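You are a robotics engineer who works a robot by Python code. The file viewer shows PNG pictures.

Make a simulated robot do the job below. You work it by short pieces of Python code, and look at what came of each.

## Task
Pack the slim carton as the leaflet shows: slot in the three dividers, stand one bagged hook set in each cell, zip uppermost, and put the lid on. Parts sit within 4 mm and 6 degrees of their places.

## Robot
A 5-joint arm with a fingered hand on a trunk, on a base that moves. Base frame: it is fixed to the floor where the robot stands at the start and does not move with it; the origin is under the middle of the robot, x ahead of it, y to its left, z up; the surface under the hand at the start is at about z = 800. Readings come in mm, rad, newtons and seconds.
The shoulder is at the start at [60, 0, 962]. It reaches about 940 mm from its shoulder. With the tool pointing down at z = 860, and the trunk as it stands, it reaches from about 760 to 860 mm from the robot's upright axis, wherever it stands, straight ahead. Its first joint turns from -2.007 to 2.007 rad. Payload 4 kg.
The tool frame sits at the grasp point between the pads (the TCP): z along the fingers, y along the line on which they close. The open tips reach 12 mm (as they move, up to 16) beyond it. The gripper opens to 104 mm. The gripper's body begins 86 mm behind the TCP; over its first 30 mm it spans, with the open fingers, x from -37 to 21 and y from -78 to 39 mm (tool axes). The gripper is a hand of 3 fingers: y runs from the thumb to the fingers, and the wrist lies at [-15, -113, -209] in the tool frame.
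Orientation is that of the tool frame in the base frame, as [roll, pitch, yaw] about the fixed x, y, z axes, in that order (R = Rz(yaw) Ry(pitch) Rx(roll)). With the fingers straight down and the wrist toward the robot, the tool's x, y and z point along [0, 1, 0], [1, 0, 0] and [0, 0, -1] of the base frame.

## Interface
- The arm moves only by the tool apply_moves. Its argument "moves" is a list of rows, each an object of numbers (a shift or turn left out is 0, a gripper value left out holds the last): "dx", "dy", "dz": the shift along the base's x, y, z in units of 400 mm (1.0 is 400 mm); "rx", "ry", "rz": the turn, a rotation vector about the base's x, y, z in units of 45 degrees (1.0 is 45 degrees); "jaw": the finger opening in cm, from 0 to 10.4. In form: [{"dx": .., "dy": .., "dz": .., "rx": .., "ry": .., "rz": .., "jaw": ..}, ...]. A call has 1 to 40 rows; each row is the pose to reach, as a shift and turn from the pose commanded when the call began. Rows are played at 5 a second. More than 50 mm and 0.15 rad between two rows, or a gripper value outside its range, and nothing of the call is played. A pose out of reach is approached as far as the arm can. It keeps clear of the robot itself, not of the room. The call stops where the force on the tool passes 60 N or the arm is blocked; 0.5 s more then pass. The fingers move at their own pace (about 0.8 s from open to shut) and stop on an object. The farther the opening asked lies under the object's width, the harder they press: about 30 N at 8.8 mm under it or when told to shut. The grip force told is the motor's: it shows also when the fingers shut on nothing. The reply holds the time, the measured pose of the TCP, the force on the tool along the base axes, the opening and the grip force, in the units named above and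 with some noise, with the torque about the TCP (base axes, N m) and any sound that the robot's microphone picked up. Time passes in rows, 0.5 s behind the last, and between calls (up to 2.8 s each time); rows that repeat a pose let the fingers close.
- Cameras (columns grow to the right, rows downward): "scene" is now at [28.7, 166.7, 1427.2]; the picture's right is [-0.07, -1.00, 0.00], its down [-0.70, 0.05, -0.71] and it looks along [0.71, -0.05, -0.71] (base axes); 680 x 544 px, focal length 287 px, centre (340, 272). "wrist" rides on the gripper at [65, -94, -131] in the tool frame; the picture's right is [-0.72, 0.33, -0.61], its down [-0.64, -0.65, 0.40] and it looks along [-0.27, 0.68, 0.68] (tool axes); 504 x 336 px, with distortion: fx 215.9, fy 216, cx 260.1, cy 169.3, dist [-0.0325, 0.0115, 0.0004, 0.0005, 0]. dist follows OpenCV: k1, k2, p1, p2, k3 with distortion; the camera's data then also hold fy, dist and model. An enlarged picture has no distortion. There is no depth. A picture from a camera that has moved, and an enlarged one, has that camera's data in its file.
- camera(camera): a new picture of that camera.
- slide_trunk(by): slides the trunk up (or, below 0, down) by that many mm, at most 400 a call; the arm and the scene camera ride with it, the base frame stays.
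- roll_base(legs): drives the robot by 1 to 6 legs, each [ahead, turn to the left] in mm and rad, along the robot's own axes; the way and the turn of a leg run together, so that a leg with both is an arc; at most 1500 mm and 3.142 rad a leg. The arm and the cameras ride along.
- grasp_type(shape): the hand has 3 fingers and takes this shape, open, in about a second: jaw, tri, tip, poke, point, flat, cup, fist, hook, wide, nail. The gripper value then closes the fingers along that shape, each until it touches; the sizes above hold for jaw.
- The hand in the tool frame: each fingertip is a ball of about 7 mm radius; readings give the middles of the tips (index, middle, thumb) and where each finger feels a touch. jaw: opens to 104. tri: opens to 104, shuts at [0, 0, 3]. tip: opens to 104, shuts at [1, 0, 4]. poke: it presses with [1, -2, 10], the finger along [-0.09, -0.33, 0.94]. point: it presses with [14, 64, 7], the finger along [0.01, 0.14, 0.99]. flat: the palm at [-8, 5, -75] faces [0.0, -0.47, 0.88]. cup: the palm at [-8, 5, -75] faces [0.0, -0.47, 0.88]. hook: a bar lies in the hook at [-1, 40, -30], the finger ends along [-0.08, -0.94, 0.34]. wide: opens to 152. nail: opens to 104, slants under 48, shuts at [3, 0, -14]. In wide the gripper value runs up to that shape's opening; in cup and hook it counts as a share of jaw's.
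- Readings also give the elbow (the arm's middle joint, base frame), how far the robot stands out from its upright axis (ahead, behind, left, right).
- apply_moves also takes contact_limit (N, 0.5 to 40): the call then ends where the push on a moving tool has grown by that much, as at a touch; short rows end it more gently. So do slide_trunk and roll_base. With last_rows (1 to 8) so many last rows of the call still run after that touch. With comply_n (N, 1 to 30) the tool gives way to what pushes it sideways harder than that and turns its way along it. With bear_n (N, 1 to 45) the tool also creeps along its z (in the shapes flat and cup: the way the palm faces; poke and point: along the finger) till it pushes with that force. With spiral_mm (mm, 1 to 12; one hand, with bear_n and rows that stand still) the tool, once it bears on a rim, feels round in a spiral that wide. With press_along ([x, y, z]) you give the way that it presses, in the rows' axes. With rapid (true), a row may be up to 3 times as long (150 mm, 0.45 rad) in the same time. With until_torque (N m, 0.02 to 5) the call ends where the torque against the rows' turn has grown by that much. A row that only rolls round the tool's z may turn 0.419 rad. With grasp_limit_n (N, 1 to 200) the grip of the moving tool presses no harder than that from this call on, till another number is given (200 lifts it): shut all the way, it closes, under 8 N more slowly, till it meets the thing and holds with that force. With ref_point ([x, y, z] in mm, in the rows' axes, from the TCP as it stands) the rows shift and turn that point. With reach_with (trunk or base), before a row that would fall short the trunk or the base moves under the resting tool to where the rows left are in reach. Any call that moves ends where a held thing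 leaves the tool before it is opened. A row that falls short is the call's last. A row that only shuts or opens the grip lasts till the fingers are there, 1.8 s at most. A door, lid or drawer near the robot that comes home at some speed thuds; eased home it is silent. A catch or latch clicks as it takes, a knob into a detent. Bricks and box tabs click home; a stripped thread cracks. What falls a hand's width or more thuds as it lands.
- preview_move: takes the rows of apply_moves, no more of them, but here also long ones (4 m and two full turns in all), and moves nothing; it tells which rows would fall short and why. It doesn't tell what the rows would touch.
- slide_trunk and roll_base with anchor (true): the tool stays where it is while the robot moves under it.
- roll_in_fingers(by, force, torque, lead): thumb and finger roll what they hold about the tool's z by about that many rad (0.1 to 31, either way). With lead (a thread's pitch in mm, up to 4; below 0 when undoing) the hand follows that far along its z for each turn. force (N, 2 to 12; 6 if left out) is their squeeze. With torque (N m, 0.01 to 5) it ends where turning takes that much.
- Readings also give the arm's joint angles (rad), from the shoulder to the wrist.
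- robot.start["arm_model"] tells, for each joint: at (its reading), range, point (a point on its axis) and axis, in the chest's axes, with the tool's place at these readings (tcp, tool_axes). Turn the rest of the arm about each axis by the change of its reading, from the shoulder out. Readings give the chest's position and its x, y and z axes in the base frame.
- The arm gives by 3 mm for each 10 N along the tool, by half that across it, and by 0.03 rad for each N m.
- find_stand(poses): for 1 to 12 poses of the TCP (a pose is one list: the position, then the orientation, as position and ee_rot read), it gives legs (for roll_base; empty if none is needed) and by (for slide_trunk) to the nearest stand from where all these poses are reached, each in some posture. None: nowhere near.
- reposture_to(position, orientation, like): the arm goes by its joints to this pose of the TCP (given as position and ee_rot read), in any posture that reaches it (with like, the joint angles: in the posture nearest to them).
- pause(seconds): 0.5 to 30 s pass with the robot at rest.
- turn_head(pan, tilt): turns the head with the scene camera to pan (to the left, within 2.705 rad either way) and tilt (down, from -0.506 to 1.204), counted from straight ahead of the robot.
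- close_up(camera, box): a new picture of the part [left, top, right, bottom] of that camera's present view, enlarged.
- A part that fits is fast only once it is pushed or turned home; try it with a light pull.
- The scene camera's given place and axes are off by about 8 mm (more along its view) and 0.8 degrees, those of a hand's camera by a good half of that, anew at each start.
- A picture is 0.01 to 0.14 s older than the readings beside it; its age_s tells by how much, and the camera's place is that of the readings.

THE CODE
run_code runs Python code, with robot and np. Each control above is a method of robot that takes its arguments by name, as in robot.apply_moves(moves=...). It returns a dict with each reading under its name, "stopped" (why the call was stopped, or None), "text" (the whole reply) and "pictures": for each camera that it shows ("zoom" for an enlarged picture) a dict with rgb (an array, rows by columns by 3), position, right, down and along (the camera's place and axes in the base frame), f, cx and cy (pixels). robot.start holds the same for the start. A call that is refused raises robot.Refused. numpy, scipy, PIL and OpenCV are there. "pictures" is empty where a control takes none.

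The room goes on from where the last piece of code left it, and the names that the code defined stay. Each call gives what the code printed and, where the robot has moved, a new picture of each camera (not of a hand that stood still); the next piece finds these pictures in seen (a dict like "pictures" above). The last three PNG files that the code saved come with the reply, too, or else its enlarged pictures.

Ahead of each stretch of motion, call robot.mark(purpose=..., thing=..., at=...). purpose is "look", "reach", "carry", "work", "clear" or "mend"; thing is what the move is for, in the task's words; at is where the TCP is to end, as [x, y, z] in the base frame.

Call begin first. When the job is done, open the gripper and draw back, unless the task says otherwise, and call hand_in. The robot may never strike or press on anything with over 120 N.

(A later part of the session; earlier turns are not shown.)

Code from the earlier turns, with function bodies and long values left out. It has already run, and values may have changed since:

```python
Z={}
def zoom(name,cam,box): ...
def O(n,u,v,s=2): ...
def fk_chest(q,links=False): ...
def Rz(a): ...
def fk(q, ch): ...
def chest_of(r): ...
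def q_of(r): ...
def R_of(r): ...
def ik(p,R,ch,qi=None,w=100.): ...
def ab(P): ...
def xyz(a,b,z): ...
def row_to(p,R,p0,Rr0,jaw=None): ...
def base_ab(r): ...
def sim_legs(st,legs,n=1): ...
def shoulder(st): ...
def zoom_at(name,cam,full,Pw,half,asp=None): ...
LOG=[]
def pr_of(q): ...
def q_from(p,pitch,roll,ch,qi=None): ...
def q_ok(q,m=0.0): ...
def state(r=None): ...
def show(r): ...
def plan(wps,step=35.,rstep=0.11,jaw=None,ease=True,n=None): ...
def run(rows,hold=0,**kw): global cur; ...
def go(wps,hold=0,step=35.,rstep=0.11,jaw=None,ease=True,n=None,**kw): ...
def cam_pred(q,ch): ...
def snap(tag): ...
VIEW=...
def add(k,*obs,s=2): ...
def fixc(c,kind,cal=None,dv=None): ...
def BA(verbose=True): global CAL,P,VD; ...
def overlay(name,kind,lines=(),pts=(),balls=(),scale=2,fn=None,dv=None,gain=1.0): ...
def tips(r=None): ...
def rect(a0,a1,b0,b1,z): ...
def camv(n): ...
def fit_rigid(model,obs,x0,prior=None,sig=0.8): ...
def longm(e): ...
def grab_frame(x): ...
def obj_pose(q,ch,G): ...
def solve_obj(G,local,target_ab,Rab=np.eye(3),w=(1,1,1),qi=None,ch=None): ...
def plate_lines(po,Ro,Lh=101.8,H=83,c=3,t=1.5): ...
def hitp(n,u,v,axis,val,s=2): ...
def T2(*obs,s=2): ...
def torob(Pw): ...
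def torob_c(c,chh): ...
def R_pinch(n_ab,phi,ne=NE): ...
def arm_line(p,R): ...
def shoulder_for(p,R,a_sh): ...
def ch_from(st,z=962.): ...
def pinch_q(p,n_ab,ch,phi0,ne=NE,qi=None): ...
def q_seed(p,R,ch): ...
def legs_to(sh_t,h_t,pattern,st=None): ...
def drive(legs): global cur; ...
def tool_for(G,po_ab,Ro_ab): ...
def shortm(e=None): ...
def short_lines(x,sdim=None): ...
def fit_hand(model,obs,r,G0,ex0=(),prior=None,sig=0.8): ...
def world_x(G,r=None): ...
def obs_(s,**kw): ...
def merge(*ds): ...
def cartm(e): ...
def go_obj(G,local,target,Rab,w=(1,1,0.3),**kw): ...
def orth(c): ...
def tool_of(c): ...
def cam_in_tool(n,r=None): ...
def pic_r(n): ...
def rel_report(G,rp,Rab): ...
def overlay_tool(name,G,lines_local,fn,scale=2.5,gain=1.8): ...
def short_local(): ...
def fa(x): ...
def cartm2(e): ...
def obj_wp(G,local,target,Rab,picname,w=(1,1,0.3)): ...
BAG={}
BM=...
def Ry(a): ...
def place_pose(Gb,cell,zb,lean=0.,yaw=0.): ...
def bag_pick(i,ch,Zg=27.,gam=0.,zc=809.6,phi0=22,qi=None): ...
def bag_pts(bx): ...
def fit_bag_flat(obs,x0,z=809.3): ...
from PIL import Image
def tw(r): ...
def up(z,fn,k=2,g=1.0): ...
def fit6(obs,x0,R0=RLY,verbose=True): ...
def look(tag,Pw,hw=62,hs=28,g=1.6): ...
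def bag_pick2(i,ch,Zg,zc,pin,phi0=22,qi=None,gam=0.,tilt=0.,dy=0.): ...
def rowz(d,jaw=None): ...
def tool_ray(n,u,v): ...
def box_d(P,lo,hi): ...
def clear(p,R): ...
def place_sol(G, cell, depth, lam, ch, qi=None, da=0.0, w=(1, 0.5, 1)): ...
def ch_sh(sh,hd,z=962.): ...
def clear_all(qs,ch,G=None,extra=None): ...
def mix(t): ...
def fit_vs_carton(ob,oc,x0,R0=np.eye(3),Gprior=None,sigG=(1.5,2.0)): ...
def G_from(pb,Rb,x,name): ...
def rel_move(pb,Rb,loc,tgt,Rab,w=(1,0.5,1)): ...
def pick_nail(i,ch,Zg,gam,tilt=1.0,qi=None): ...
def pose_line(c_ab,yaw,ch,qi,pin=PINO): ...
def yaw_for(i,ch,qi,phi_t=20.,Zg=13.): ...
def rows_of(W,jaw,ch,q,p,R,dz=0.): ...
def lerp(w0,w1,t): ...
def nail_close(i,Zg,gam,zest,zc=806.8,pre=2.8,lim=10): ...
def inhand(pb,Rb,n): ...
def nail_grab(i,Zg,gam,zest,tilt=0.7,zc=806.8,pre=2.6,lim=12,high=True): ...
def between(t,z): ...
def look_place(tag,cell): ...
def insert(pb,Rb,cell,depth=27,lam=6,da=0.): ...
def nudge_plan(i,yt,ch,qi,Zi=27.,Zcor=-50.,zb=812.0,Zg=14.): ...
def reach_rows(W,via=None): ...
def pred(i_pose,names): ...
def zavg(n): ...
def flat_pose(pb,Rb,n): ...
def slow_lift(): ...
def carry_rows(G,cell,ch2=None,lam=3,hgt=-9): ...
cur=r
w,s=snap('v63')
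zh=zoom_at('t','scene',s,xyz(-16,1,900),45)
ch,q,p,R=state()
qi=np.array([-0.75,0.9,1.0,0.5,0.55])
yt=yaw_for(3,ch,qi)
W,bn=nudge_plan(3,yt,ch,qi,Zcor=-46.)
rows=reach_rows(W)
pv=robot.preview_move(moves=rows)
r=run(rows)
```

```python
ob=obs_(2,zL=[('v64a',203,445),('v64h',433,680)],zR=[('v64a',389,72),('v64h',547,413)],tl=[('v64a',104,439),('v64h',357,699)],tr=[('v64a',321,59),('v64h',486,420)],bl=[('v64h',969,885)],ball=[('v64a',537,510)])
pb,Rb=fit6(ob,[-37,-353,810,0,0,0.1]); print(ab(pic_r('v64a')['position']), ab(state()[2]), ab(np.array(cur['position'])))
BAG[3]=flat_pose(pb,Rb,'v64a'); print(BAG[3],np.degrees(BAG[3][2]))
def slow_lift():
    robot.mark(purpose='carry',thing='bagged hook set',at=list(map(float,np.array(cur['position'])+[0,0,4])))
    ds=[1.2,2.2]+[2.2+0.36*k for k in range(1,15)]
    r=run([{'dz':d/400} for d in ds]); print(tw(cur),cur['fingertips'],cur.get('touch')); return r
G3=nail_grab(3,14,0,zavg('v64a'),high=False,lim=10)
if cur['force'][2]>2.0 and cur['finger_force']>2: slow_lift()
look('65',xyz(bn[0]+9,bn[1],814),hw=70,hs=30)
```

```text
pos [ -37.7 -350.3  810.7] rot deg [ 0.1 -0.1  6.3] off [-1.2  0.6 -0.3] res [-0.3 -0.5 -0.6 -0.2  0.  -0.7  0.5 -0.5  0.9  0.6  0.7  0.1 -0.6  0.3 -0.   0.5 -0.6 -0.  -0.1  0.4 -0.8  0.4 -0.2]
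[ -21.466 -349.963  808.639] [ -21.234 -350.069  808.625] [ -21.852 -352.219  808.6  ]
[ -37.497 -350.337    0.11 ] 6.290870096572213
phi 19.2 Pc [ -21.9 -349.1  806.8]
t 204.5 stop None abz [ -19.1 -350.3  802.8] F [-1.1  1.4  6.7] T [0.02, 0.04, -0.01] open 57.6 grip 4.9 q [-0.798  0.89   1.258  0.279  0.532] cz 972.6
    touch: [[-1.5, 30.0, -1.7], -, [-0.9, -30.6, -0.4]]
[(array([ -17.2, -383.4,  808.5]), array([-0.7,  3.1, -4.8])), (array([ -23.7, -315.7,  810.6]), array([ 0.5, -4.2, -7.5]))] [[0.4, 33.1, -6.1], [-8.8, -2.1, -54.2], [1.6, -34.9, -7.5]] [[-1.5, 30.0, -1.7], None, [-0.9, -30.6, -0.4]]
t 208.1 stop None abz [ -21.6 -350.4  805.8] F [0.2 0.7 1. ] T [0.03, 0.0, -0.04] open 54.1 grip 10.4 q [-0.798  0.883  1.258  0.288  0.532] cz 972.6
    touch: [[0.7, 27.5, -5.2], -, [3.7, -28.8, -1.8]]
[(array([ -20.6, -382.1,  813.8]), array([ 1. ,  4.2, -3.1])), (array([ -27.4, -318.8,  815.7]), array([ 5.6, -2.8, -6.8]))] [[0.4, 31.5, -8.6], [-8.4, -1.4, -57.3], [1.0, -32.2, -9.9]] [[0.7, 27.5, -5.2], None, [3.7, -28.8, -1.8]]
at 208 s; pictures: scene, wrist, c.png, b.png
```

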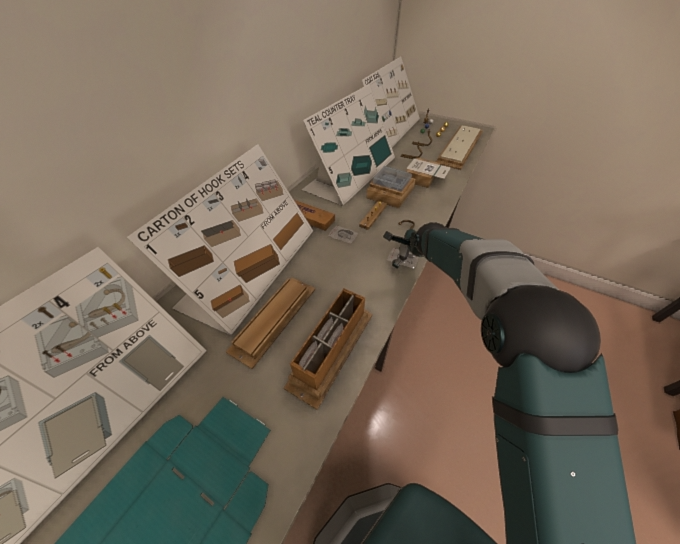

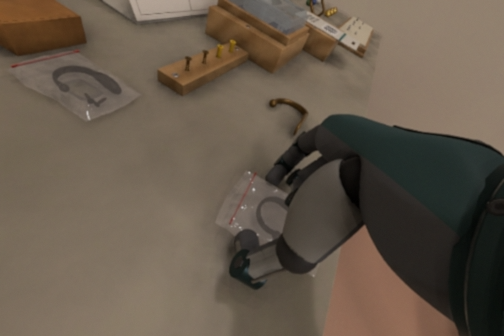

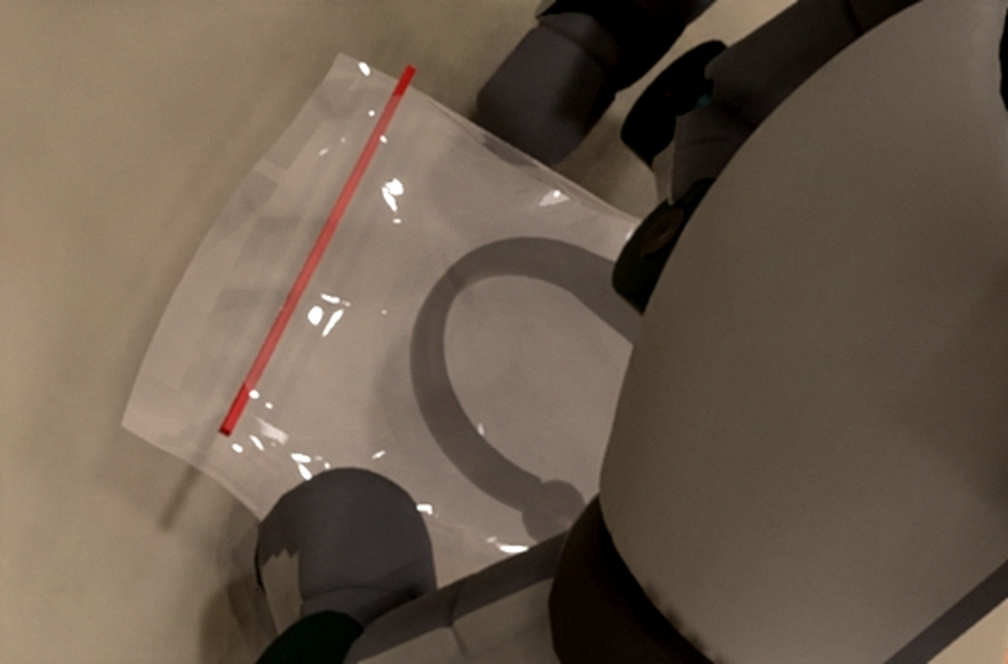

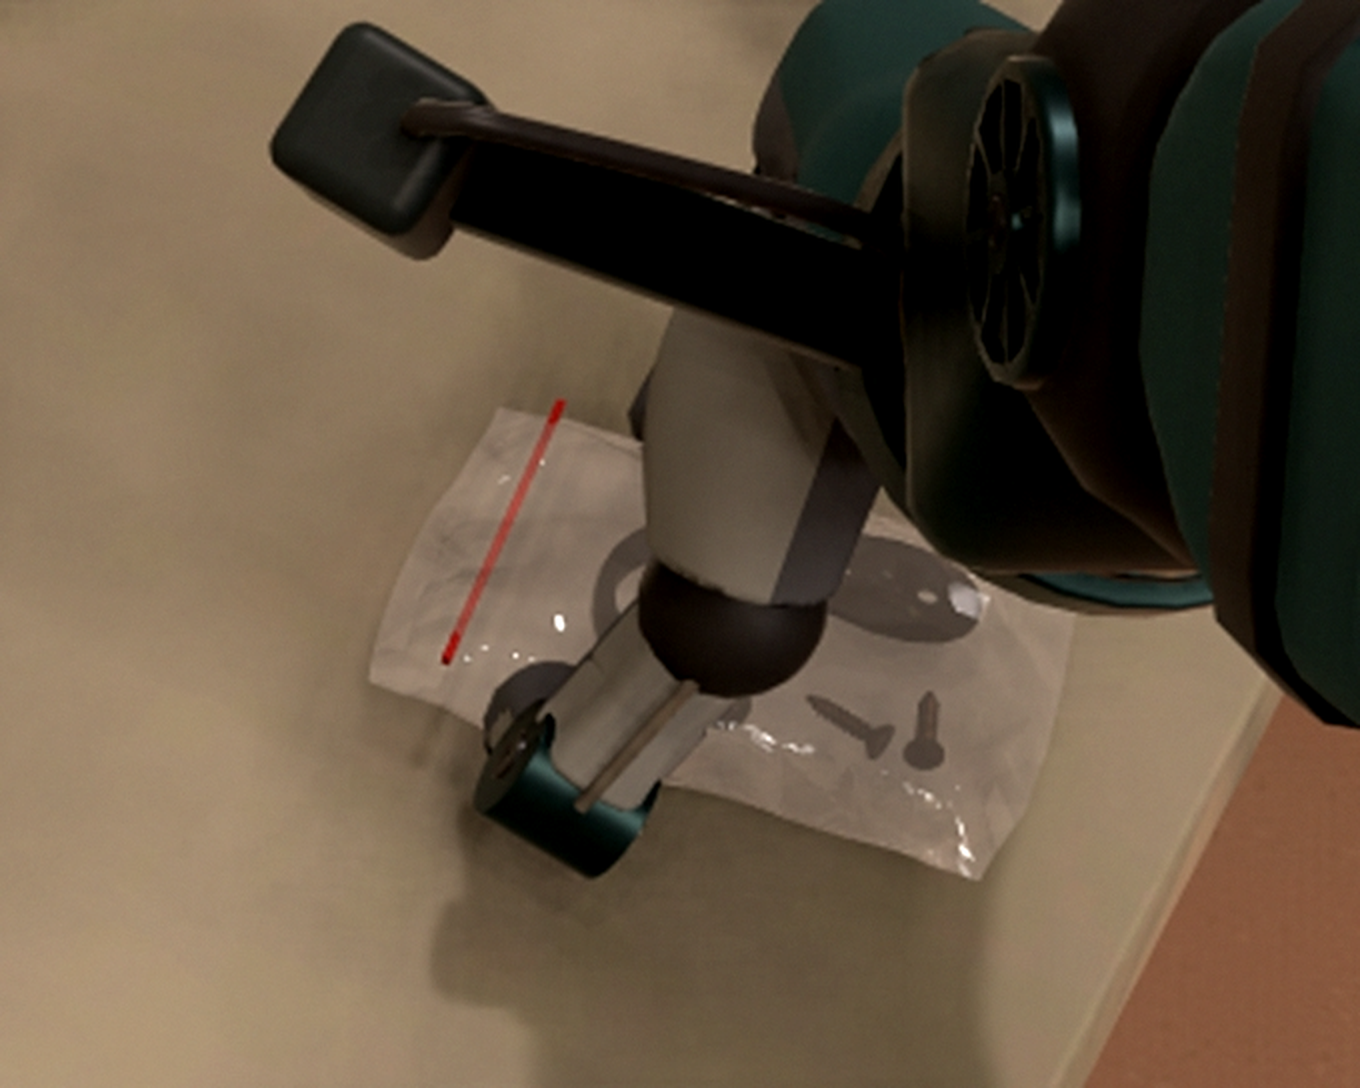

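```python
ob=obs_(2,zL=[('v65a',225,434),('v65h',447,662)],zR=[('v65a',411,68),('v65h',560,403)],tl=[('v65a',121,425),('v65h',369,681)],tr=[('v65a',339,52),('v65h',499,408)],bl=[('v65h',980,880)],ball=[('v65a',556,511)])
pb,Rb=fit6(ob,[-37,-350,812,0,0,0.1]); G3=inhand(pb,Rb,'v65a')
def carry_rows(G,cell,ch2=None,lam=3,hgt=-9,lift=True):
    ch,q,p,R=state(); ch2=ch if ch2 is None else ch2
    wp,e,qh=place_sol(G,cell,hgt,lam,ch2); ph,Rh=fk(qh,ch); print('pre-place',qh.round(2),e.round(1),ab(wp[0]).round(1))
    p0r=np.array(pr_of(q)); p1r=np.array(pr_of(qh)); mx=lambda t: tuple(p0r*(1-t)+p1r*t)
    def bt(t,z): P_=p*(1-t)+ph*t; P_[2]=z; return P_
    wps=[(bt(0.0,830),*mx(0.0)),(bt(0.12,895),*mx(0.1)),(bt(0.42,958),*mx(0.42)),(bt(0.78,980),*mx(0.82)),(ph,*p1r)]
    rows,qs=plan(wps,step=36,rstep=0.115)
    rows=[{'dz':2.5/400,'jaw':rows[0]['jaw']},{'dz':8/400,'jaw':rows[0]['jaw']}]+[r_ for r_ in rows if r_['dz']*400>12]
    ca=clear_all(qs[1:],ch,G); print(len(rows),{k:v for k,v in ca.items() if v[0]<40},np.max(qs,0).round(2),[round(r_['dz']*400) for r_ in rows[:6]])
    return rows,ca,wp
legs=[[62.,0.]]
st=base_ab(cur); st2=sim_legs(st,legs)[-1]; ch2=ch_from(st2,state()[0][2]); print(shoulder(st2))
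rows,ca,wp=carry_rows(G3,'RF',ch2,lam=6,hgt=-10)
if cur['finger_force']>6 and ca['carton'][0]>10 and ca['bag-carton'][0]>6:
    robot.mark(purpose='carry',thing='bagged hook set',at=list(map(float,wp[0])))
    r=run(rows)
    if r['stopped'] is None and r['finger_force']>6: r=drive(legs)
    look_place('66','RF')
```

```text
pos [ -39.9 -352.7  811.4] rot deg [ 1.3 -1.5  6.1] off [ 0.1  1.5 -0.1] res [-0.5 -0.7 -0.5  0.2 -0.2 -1.3  0.9 -0.7  1.2  0.5  1.2 -0.  -0.4  0.3 -0.4  0.9 -1.  -0.5 -0.3  1.1  0.1  1.  -0.1]
G [-15.2  -0.4 -11.9] rel lean 17.8 skew -0.0 tilt -0.8
tip [ -2.1 -31.9  15.8] touch [  1.1 -27.9  17.2]
tip [-2.6 31.8 16.1] touch [ 4.2 28.3 21.1]
[-435.487  215.131]
pre-place [-1.23  0.53  2.42 -1.53  1.69] [-0.2  0.6  3.4] [ 24.8 -65.8 963.4]
20 {'carton': (14.5, 16, 42), 'bag-carton': (10.3, 16)} [-0.8   0.85  2.42  0.34  1.69] [2, 8, 20, 39, 60, 81]
t 212.7 stop None abz [ 41.   -6.2 963. ] F [ 1.1 -0.3 -1. ] T [-0.04, -0.04, 0.03] open 53.8 grip 9.6 q [-1.234  0.52   2.419 -1.525  1.686] cz 972.6
    touch: [[1.2, 26.6, -6.3], -, [4.6, -28.5, -1.6]]
base [-419.9  273.4] -105.6 shoulder [-436.   215.6]
t 214.1 stop None abz [ 26.  -66.6 963. ] F [-0.8  0.3  0.8] T [-0.01, -0.03, 0.01] open 53.4 grip 10.3 q [-1.234  0.518  2.421 -1.524  1.684] cz 972.9
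    touch: [[0.4, 25.6, -7.0], -, [2.4, -25.0, -5.0]]
at 214 s; pictures: scene, wrist, c.png, b.png, a.png
```

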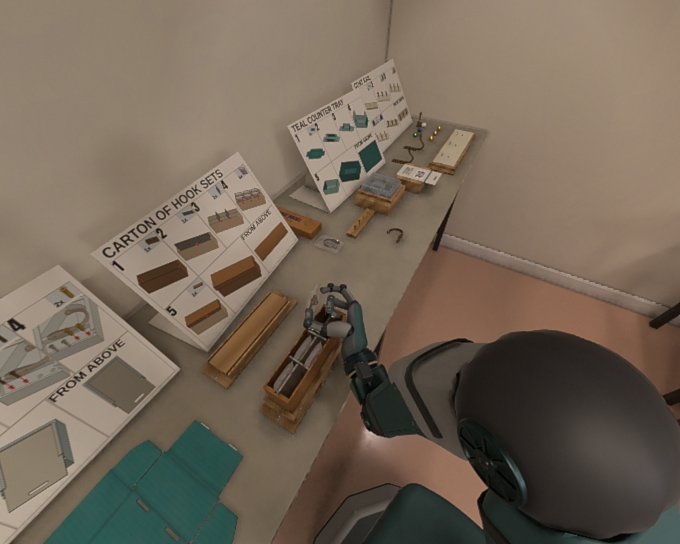

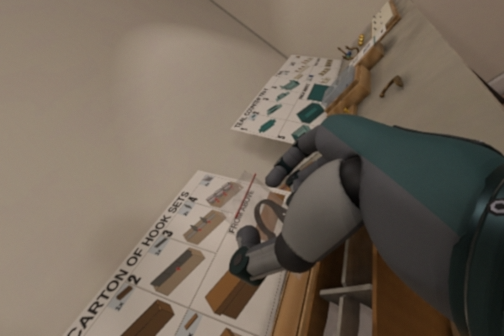

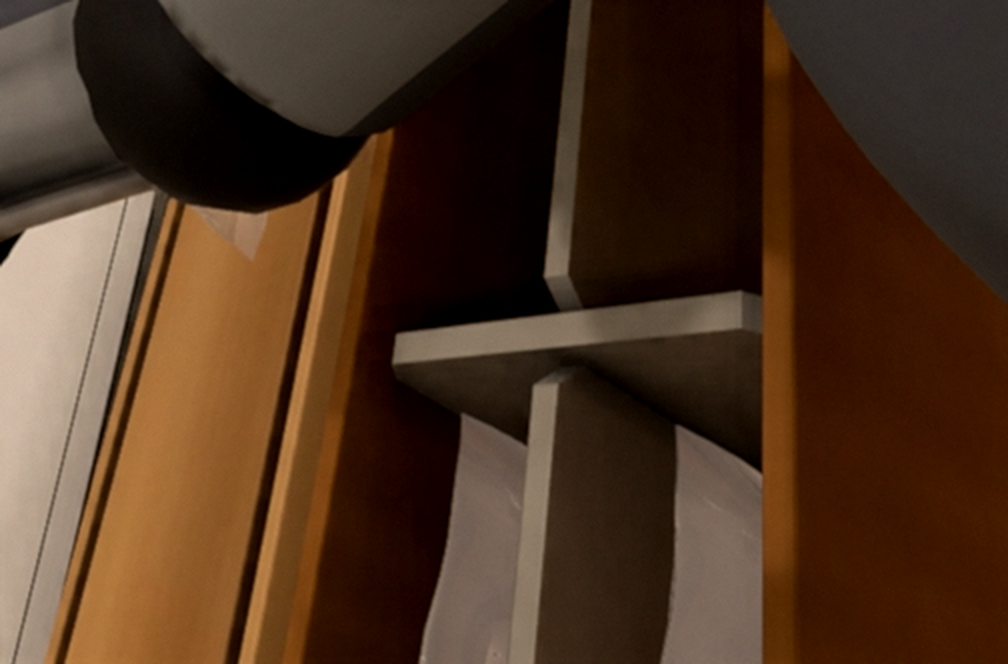

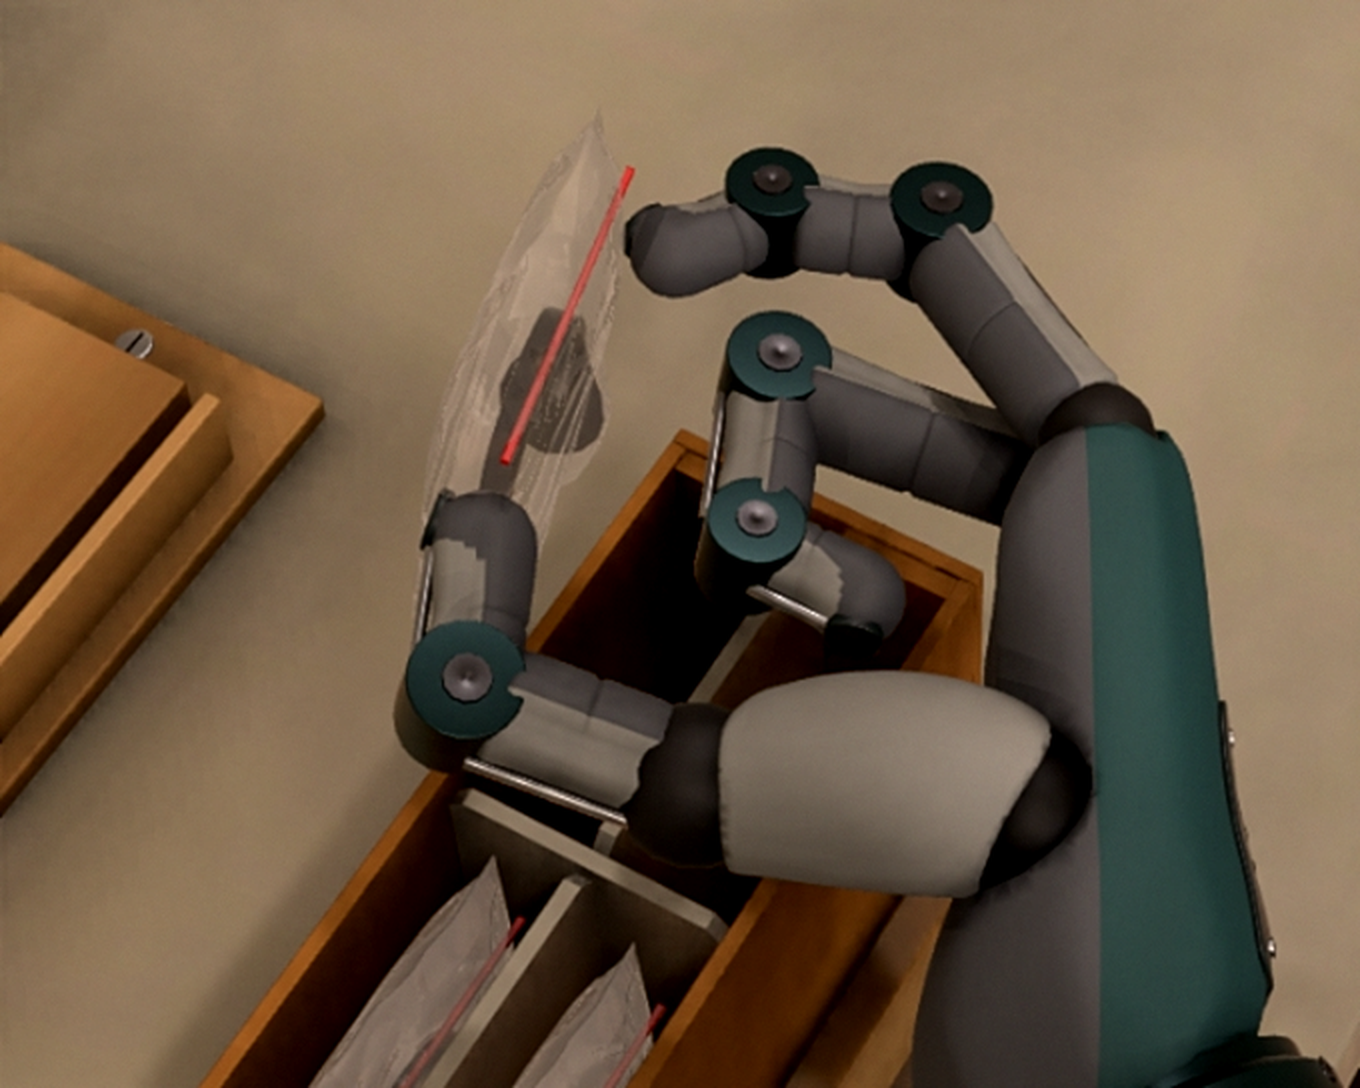

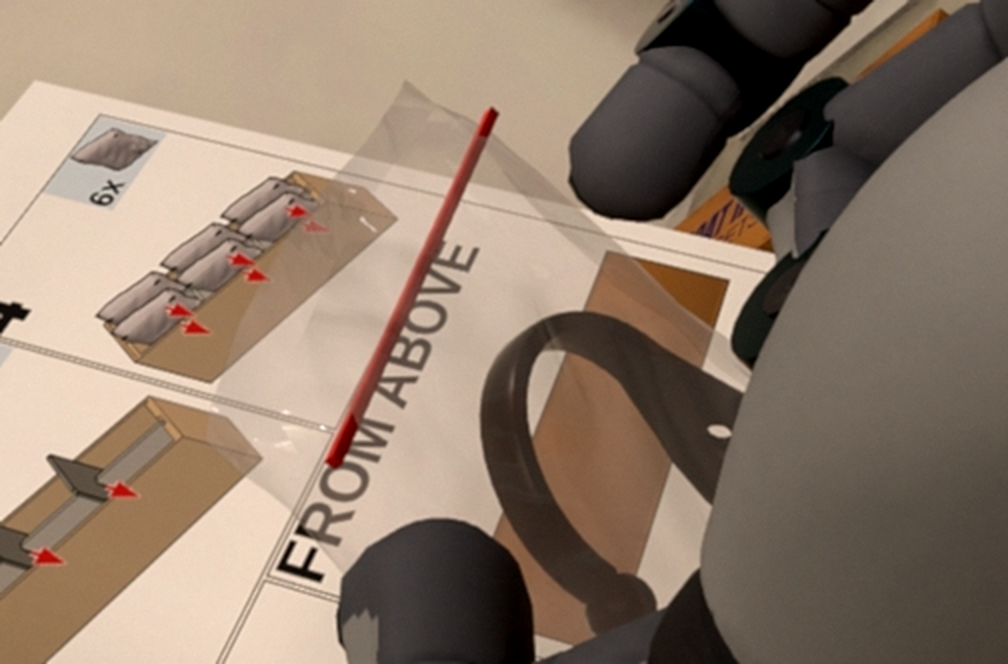

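```python
look_place('67','RF')
Image.fromarray(Z['v67s']['rgb']).resize((1360,1088),Image.LANCZOS).save('/tmp/c.png')
print(cur['text']); print(Z['v66s'].get('age_s'),Z['v67s'].get('age_s'))
```

```text
time: 214.1
position: [556.8, -66.4, 963.0]
ee_rot: [0.015, -1.378, -2.892]
force: [-0.8, 0.1, 0.8]
wrist_torque: [-0.01, -0.03, 0.01]
opening: 53.4
finger_force: 10.3
shape: nail
fingertips: [[0.0, 28.9, -10.0], [-8.8, -1.6, -59.0], [1.8, -28.7, -10.3]]
touch: [[0.4, 25.6, -7.0], -, [2.4, -25.0, -5.0]]
joint angles: [-1.234, 0.518, 0.0, 2.421, 0.0, -1.524, 1.684]
elbow: [232.5, 33.4, 1249.6]
trunk travel left (down, up): [-486.0, 504.0]
robot x, y, heading: [49.8, 167.4, -1.629]
stands out: [286.0, 286.0, 528.0, 326.0]
chest position: [47.9, 169.0, 972.9]
chest axes: [[-0.0543, -0.9985, 0.0], [0.9985, -0.0543, -0.0002], [0.0002, 0.0, 1.0]]
head pan, tilt: [0.798, 0.852]
0.052 0.052
at 214 s; pictures: b.png, a.png, c.png
```

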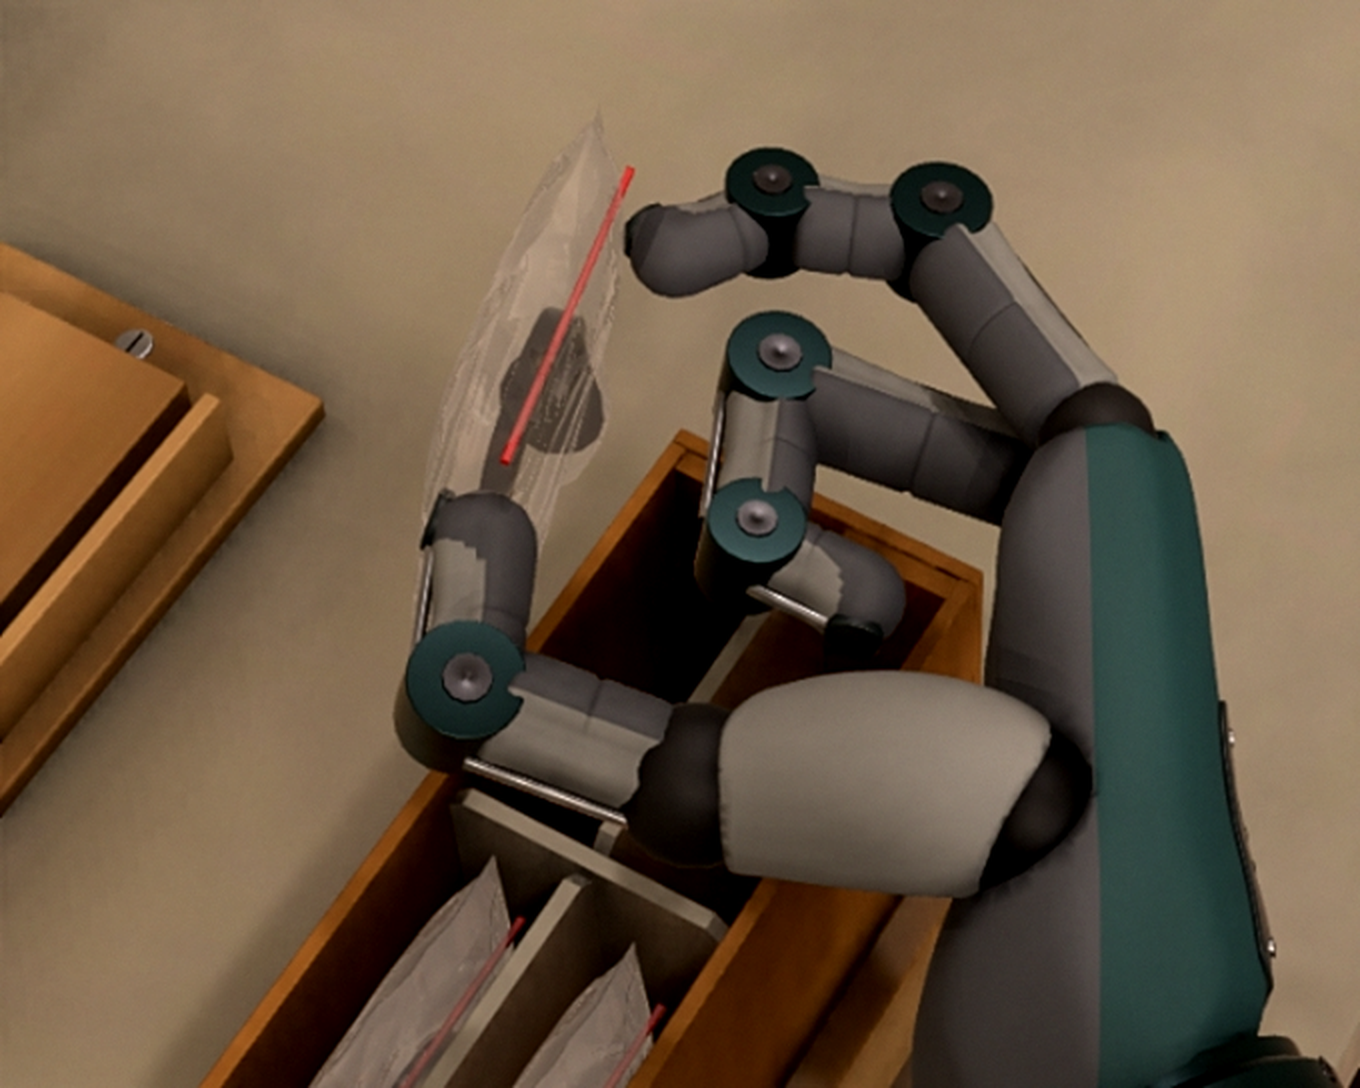

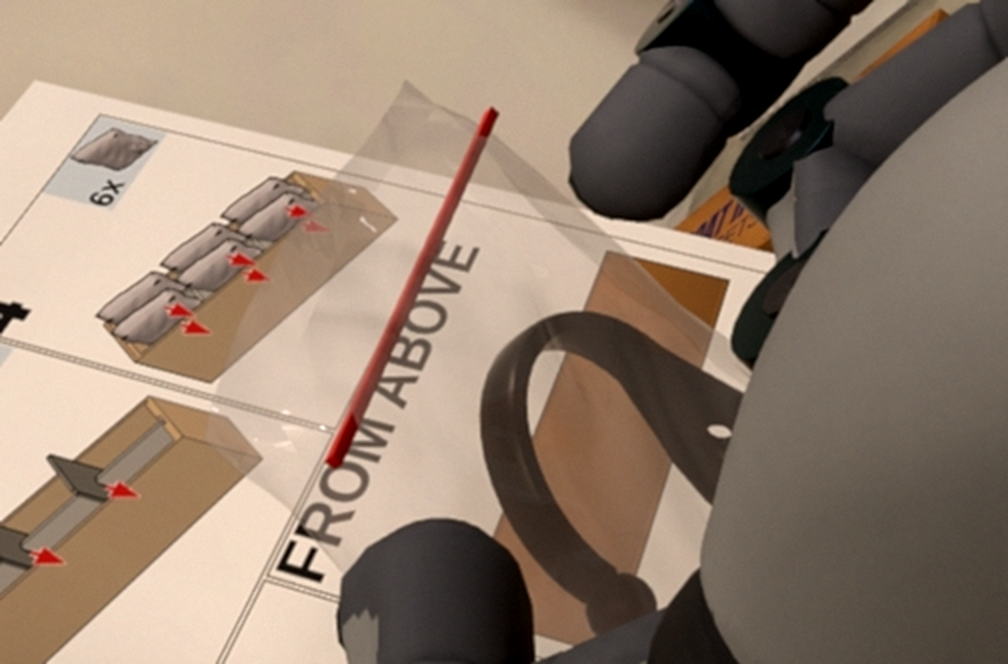

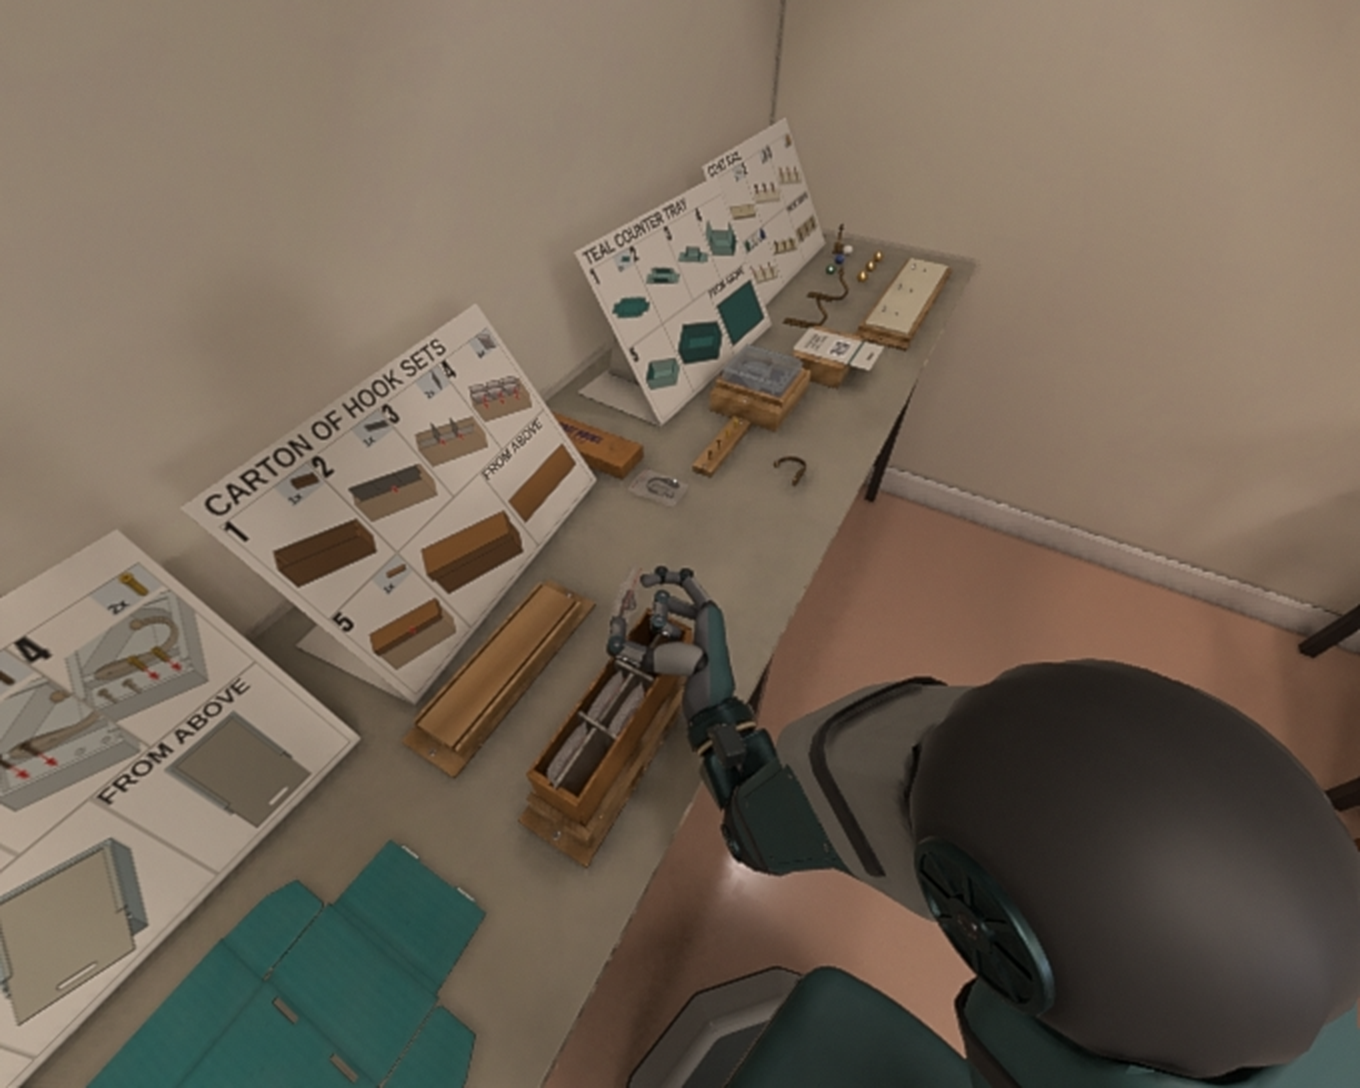

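```python
ob=obs_(2,zL=[('v66b',333,465),('v66h',506,463)],zR=[('v66b',493,111),('v66h',631,169)],bl=[('v66a',252,261)],tr=[('v66h',598,110),('v66b',405,80)],tl=[('v66b',212,390)],ball=[('v66b',620,606)])
oc=obs_(2,s2L=[('v66a',543,384),('v66h',571,879)],s2R=[('v66a',556,276)],h2fR=[('v66a',396,333),('v66h',469,790)],h2fL=[('v66a',393,365)],h2nR=[('v66a',742,291)],h2nL=[('v66a',742,329)],fR=[('v66h',682,430)],nR=[('v66h',982,573)])
pb,Rb,x=fit_vs_carton(ob,oc,[20,-66,945,0,0,0],Gprior=G3,sigG=(15,25))
Gs=inhand(pb+x[6:9],Rb,'v66b')
print('bl',(pb+Rb@BM['bl']).round(1),'br',(pb+Rb@BM['br']).round(1))
```

```text
pos [ 25.2 -67.4 946.2] rot deg [  2.7 -10.6  14.9] offw [-0.8  1.7 -0.1] offs [ 1.7  2.  -0.4] 
res [  0.8 -10.9   4.2  -1.8   1.5  -2.   -0.8  -0.1  -1.6   2.5  -1.2  -2.2   0.9  -1.2  -1.3  13.9   0.    0.    0.3   0.9  -0.9   1.6  -1.2  -0.1   0.3  -1.2
   2.   -1.3  -0.5  -2.1   0.5  -0.2   0.3  -0.4  -2.4   2.   -1.3   2.2  -0.4   1.   -0.1   0.9   1.1  -0.2   0.5  -0.    0.1   0.2  -0.7   0.5]
bottom seam centre [ 35.9 -63.6 907.1] shoulder centre [ 30.1 -65.4 918.7]
G [-15.9  -0.   -4.1] rel lean 0.7 skew 3.7 tilt -12.0
tip [-11.8 -26.   17.7] touch [ -8.1 -23.3  17.9]
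tip [-0.1 30.4 15.7] touch [ 4.3 25.8 16.6]
bl [ 28.1 -35.7 907.6] br [ 44.2 -90.7 906.9]
at 214 s; pictures: none, as the robot has not moved
```

```python
r=robot.pause(seconds=0.5); cur=r; LOG.append(r); show(r); print(r['fingertips'])
look_place('68','RF')
zc=zoom_at('v68c','scene',Z['v68s'],xyz(50,-66,860),75); up(zc,'/tmp/c.png',2,1.4); VIEW['v68c']='68s'
```

```text
t 214.6 stop None abz [ 26.1 -66.5 963. ] F [-0.7  0.2 -0.5] T [0.01, 0.04, -0.01] open 53.4 grip 10.1 q [-1.234  0.518  2.421 -1.524  1.684] cz 972.9
    mean force: [0.23, 0.12, 0.09]
    touch: [[-0.2, 25.1, -6.7], -, [2.1, -25.5, -4.7]]
[[0.0, 28.9, -10.0], [-8.8, -1.6, -59.0], [0.9, -28.6, -11.2]]
at 215 s; pictures: scene, wrist, b.png, a.png, c.png
```

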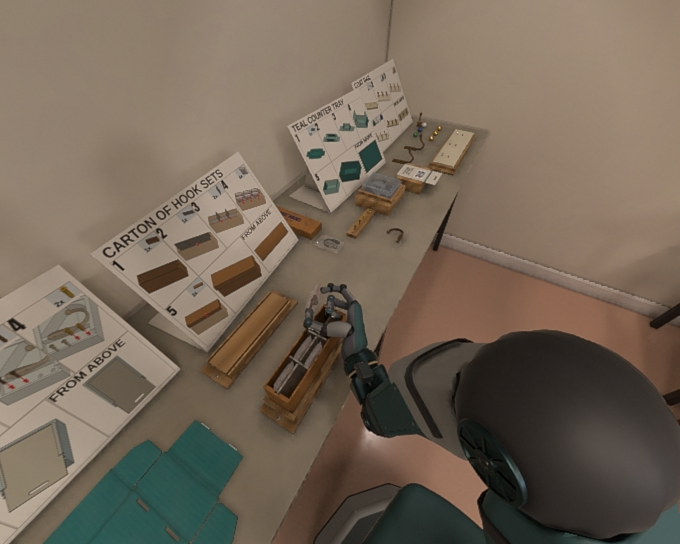

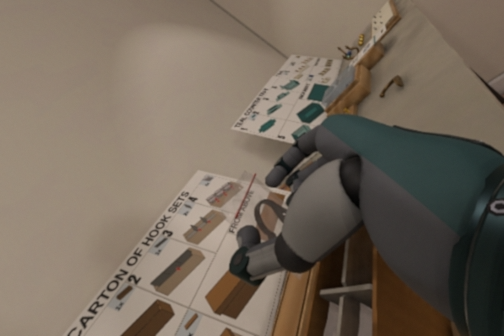

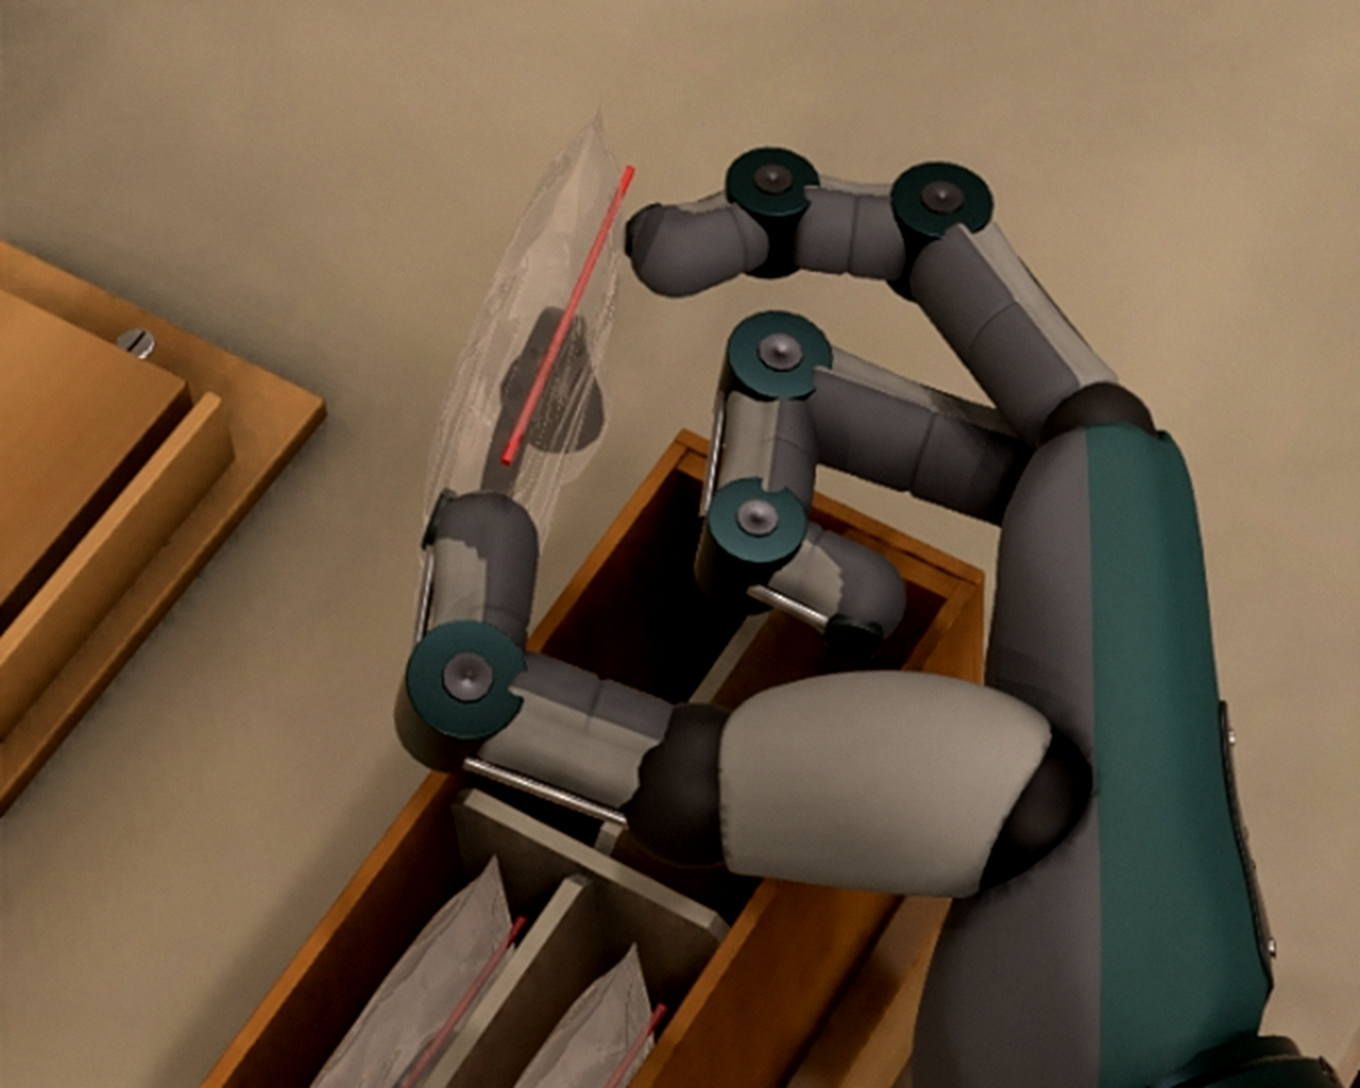

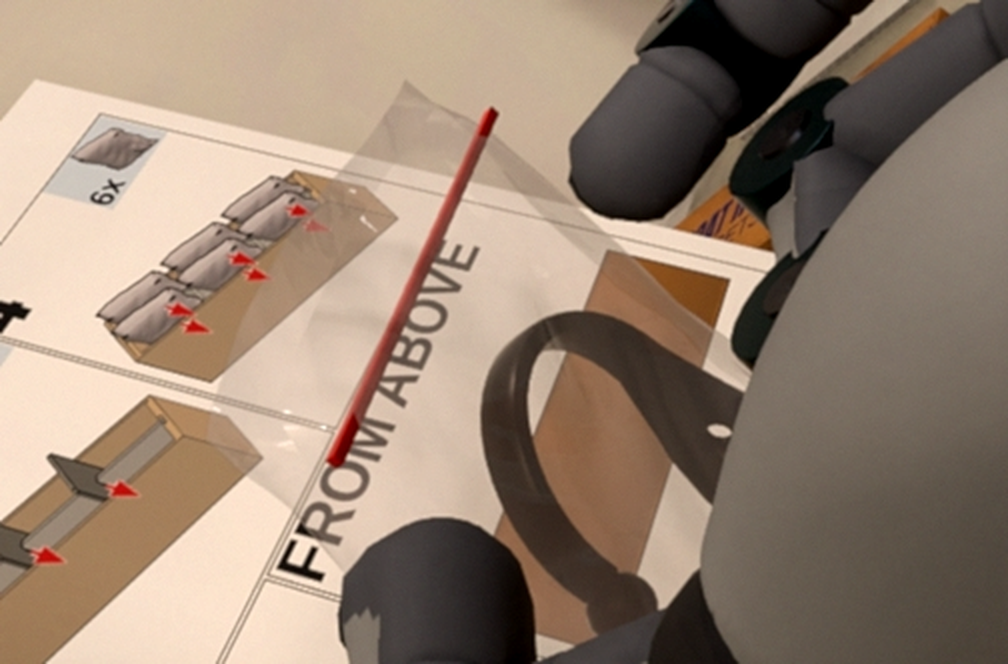

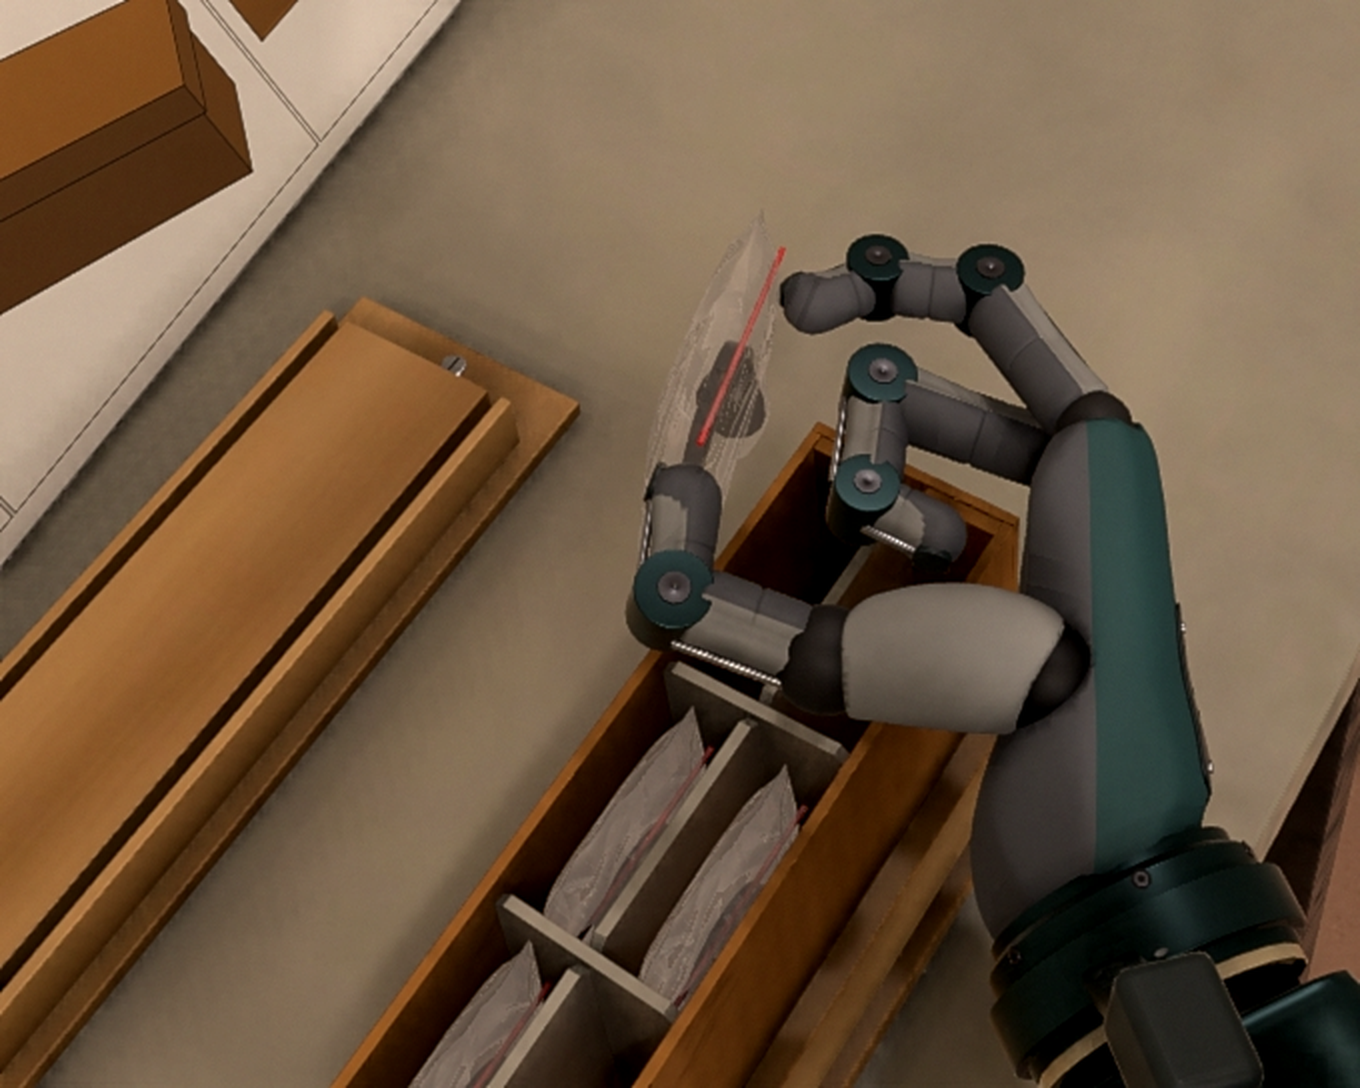

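```python
ob=obs_(2,zL=[('v66b',333,465),('v66h',506,463)],zR=[('v66b',493,111),('v66h',631,169)],bl=[('v66a',252,261)],tr=[('v66h',598,110),('v66b',405,80)],ball=[('v66b',620,606)])
pb,Rb,x=fit_vs_carton(ob,oc,[20,-66,945,0,0,0],Gprior=G3,sigG=(15,25))
Gs=inhand(pb+x[6:9],Rb,'v66b')
st=base_ab(cur); cz=state()[0][2]
for d in (-100,-130,-160,-190):
  for tr_ in (0,):
    st2=sim_legs(st,[[d,np.radians(tr_)]])[-1]; ch2=ch_from(st2,cz)
    for lam in (0,4):
        wp,ee,qp=place_sol(Gs,'RF',28,lam,ch2); print(d,tr_,lam,shoulder(st2).round(0),qp.round(2),ee.round(1),ab(wp[0]).round(0),clear(*fk(qp,ch2))['carton'])
```

```text
pos [ 25.2 -67.4 946.3] rot deg [  1.3 -10.2  13.3] offw [-0.1  1.5 -0.7] offs [ 1.6  1.8 -0.2] 
res [-0.1 -0.6 -0.  -0.1  0.2 -1.1  0.4  0.1  0.2  0.  -0.2 -2.  -0.6 -0.2  0.9  2.7  0.3  1.1 -0.2  1.  -1.2  0.3  0.7 -1.   2.6 -1.9 -0.1 -1.9 -0.   0.2 -0.2
 -0.  -1.8  1.5 -0.7  1.6 -0.1  0.8 -0.4  0.9  1.  -0.1  0.6 -0.   0.   0.1 -0.7  0.4]
bottom seam centre [ 35.8 -64.8 907.1] shoulder centre [ 30.1 -66.2 918.7]
G [-16.5   0.3  -3.5] rel lean 0.9 skew 2.2 tilt -10.5
tip [-11.8 -26.3  17.5] touch [ -7.8 -23.1  17.2]
tip [-2.4 30.5 16.2] touch [ 3.4 26.3 17.6]
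-100 0 0 [-409.  312.] [-1.05  0.57  2.34 -1.38  1.55] [-0.   0.1  2.1] [ 14. -66. 925.] (8.8, 10)
-100 0 4 [-409.  312.] [-1.05  0.53  2.35 -1.3   1.5 ] [ 0.1 -0.2  2.2] [ 16. -66. 925.] (11.1, 10)
-130 0 0 [-401.  341.] [-1.01  0.58  2.3  -1.35  1.55] [ 0.  -0.  -0.4] [ 14. -66. 925.] (8.7, 10)
-130 0 4 [-401.  341.] [-1.01  0.55  2.3  -1.27  1.5 ] [-0.   0.  -0.4] [ 16. -66. 925.] (10.1, 14)
-160 0 0 [-393.  370.] [-0.96  0.6   2.25 -1.32  1.55] [ 0.  -0.1 -2.9] [ 14. -66. 925.] (6.6, 14)
-160 0 4 [-393.  370.] [-0.96  0.56  2.25 -1.23  1.49] [-0.1  0.4 -2.8] [ 16. -66. 925.] (8.1, 14)
-190 0 0 [-385.  399.] [-0.92  0.63  2.19 -1.29  1.55] [ 0.  -0.2 -5.2] [ 14. -66. 925.] (4.2, 14)
-190 0 4 [-385.  399.] [-0.92  0.58  2.2  -1.19  1.49] [-0.1  0.7 -5.1] [ 16. -67. 925.] (6.3, 14)
at 215 s; pictures: none, as the robot has not moved
```

```python
st2=sim_legs(st,[[-95.,0.]])[-1]; ch2=ch_from(st2,cz); wp,ee,qp=place_sol(Gs,'RF',-8,3,ch2)
robot.mark(purpose='mend',thing='bagged hook set',at=list(map(float,wp[0])))
r=drive([[-95.,0.]])
if r['stopped'] is None and r.get('touch'):
    ch,q,p,R=state(); wp,ee,qp=place_sol(Gs,'RF',-8,3,ch); print(ee)
    rows,qs=plan([wp],step=30,rstep=0.08); ca=clear_all(qs,ch,Gs); print(len(rows),{k:v for k,v in ca.items() if v[0]<40})
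    if ca['carton'][0]>8 and ca['bag-carton'][0]>5: r=run(rows)
look_place('69','RF')
```

```text
base [-393.7  365.6] -105.6 shoulder [-409.9  307.8]
t 217.5 stop stopped in leg 1: the held thing left the tool; the commanded pose is now the measured one abz [ 50.4  27.3 964. ] F [-0.8  0.5  0.3] T [-0.03, 0.01, -0.02] open 33.2 grip 9.6 q [-1.234  0.518  2.421 -1.524  1.684] cz 972.7
    heard: thud
    stopped in leg 1: the held thing left the tool; the commanded pose is now the measured one
at 218 s; pictures: scene, wrist, c.png, b.png, a.png
```

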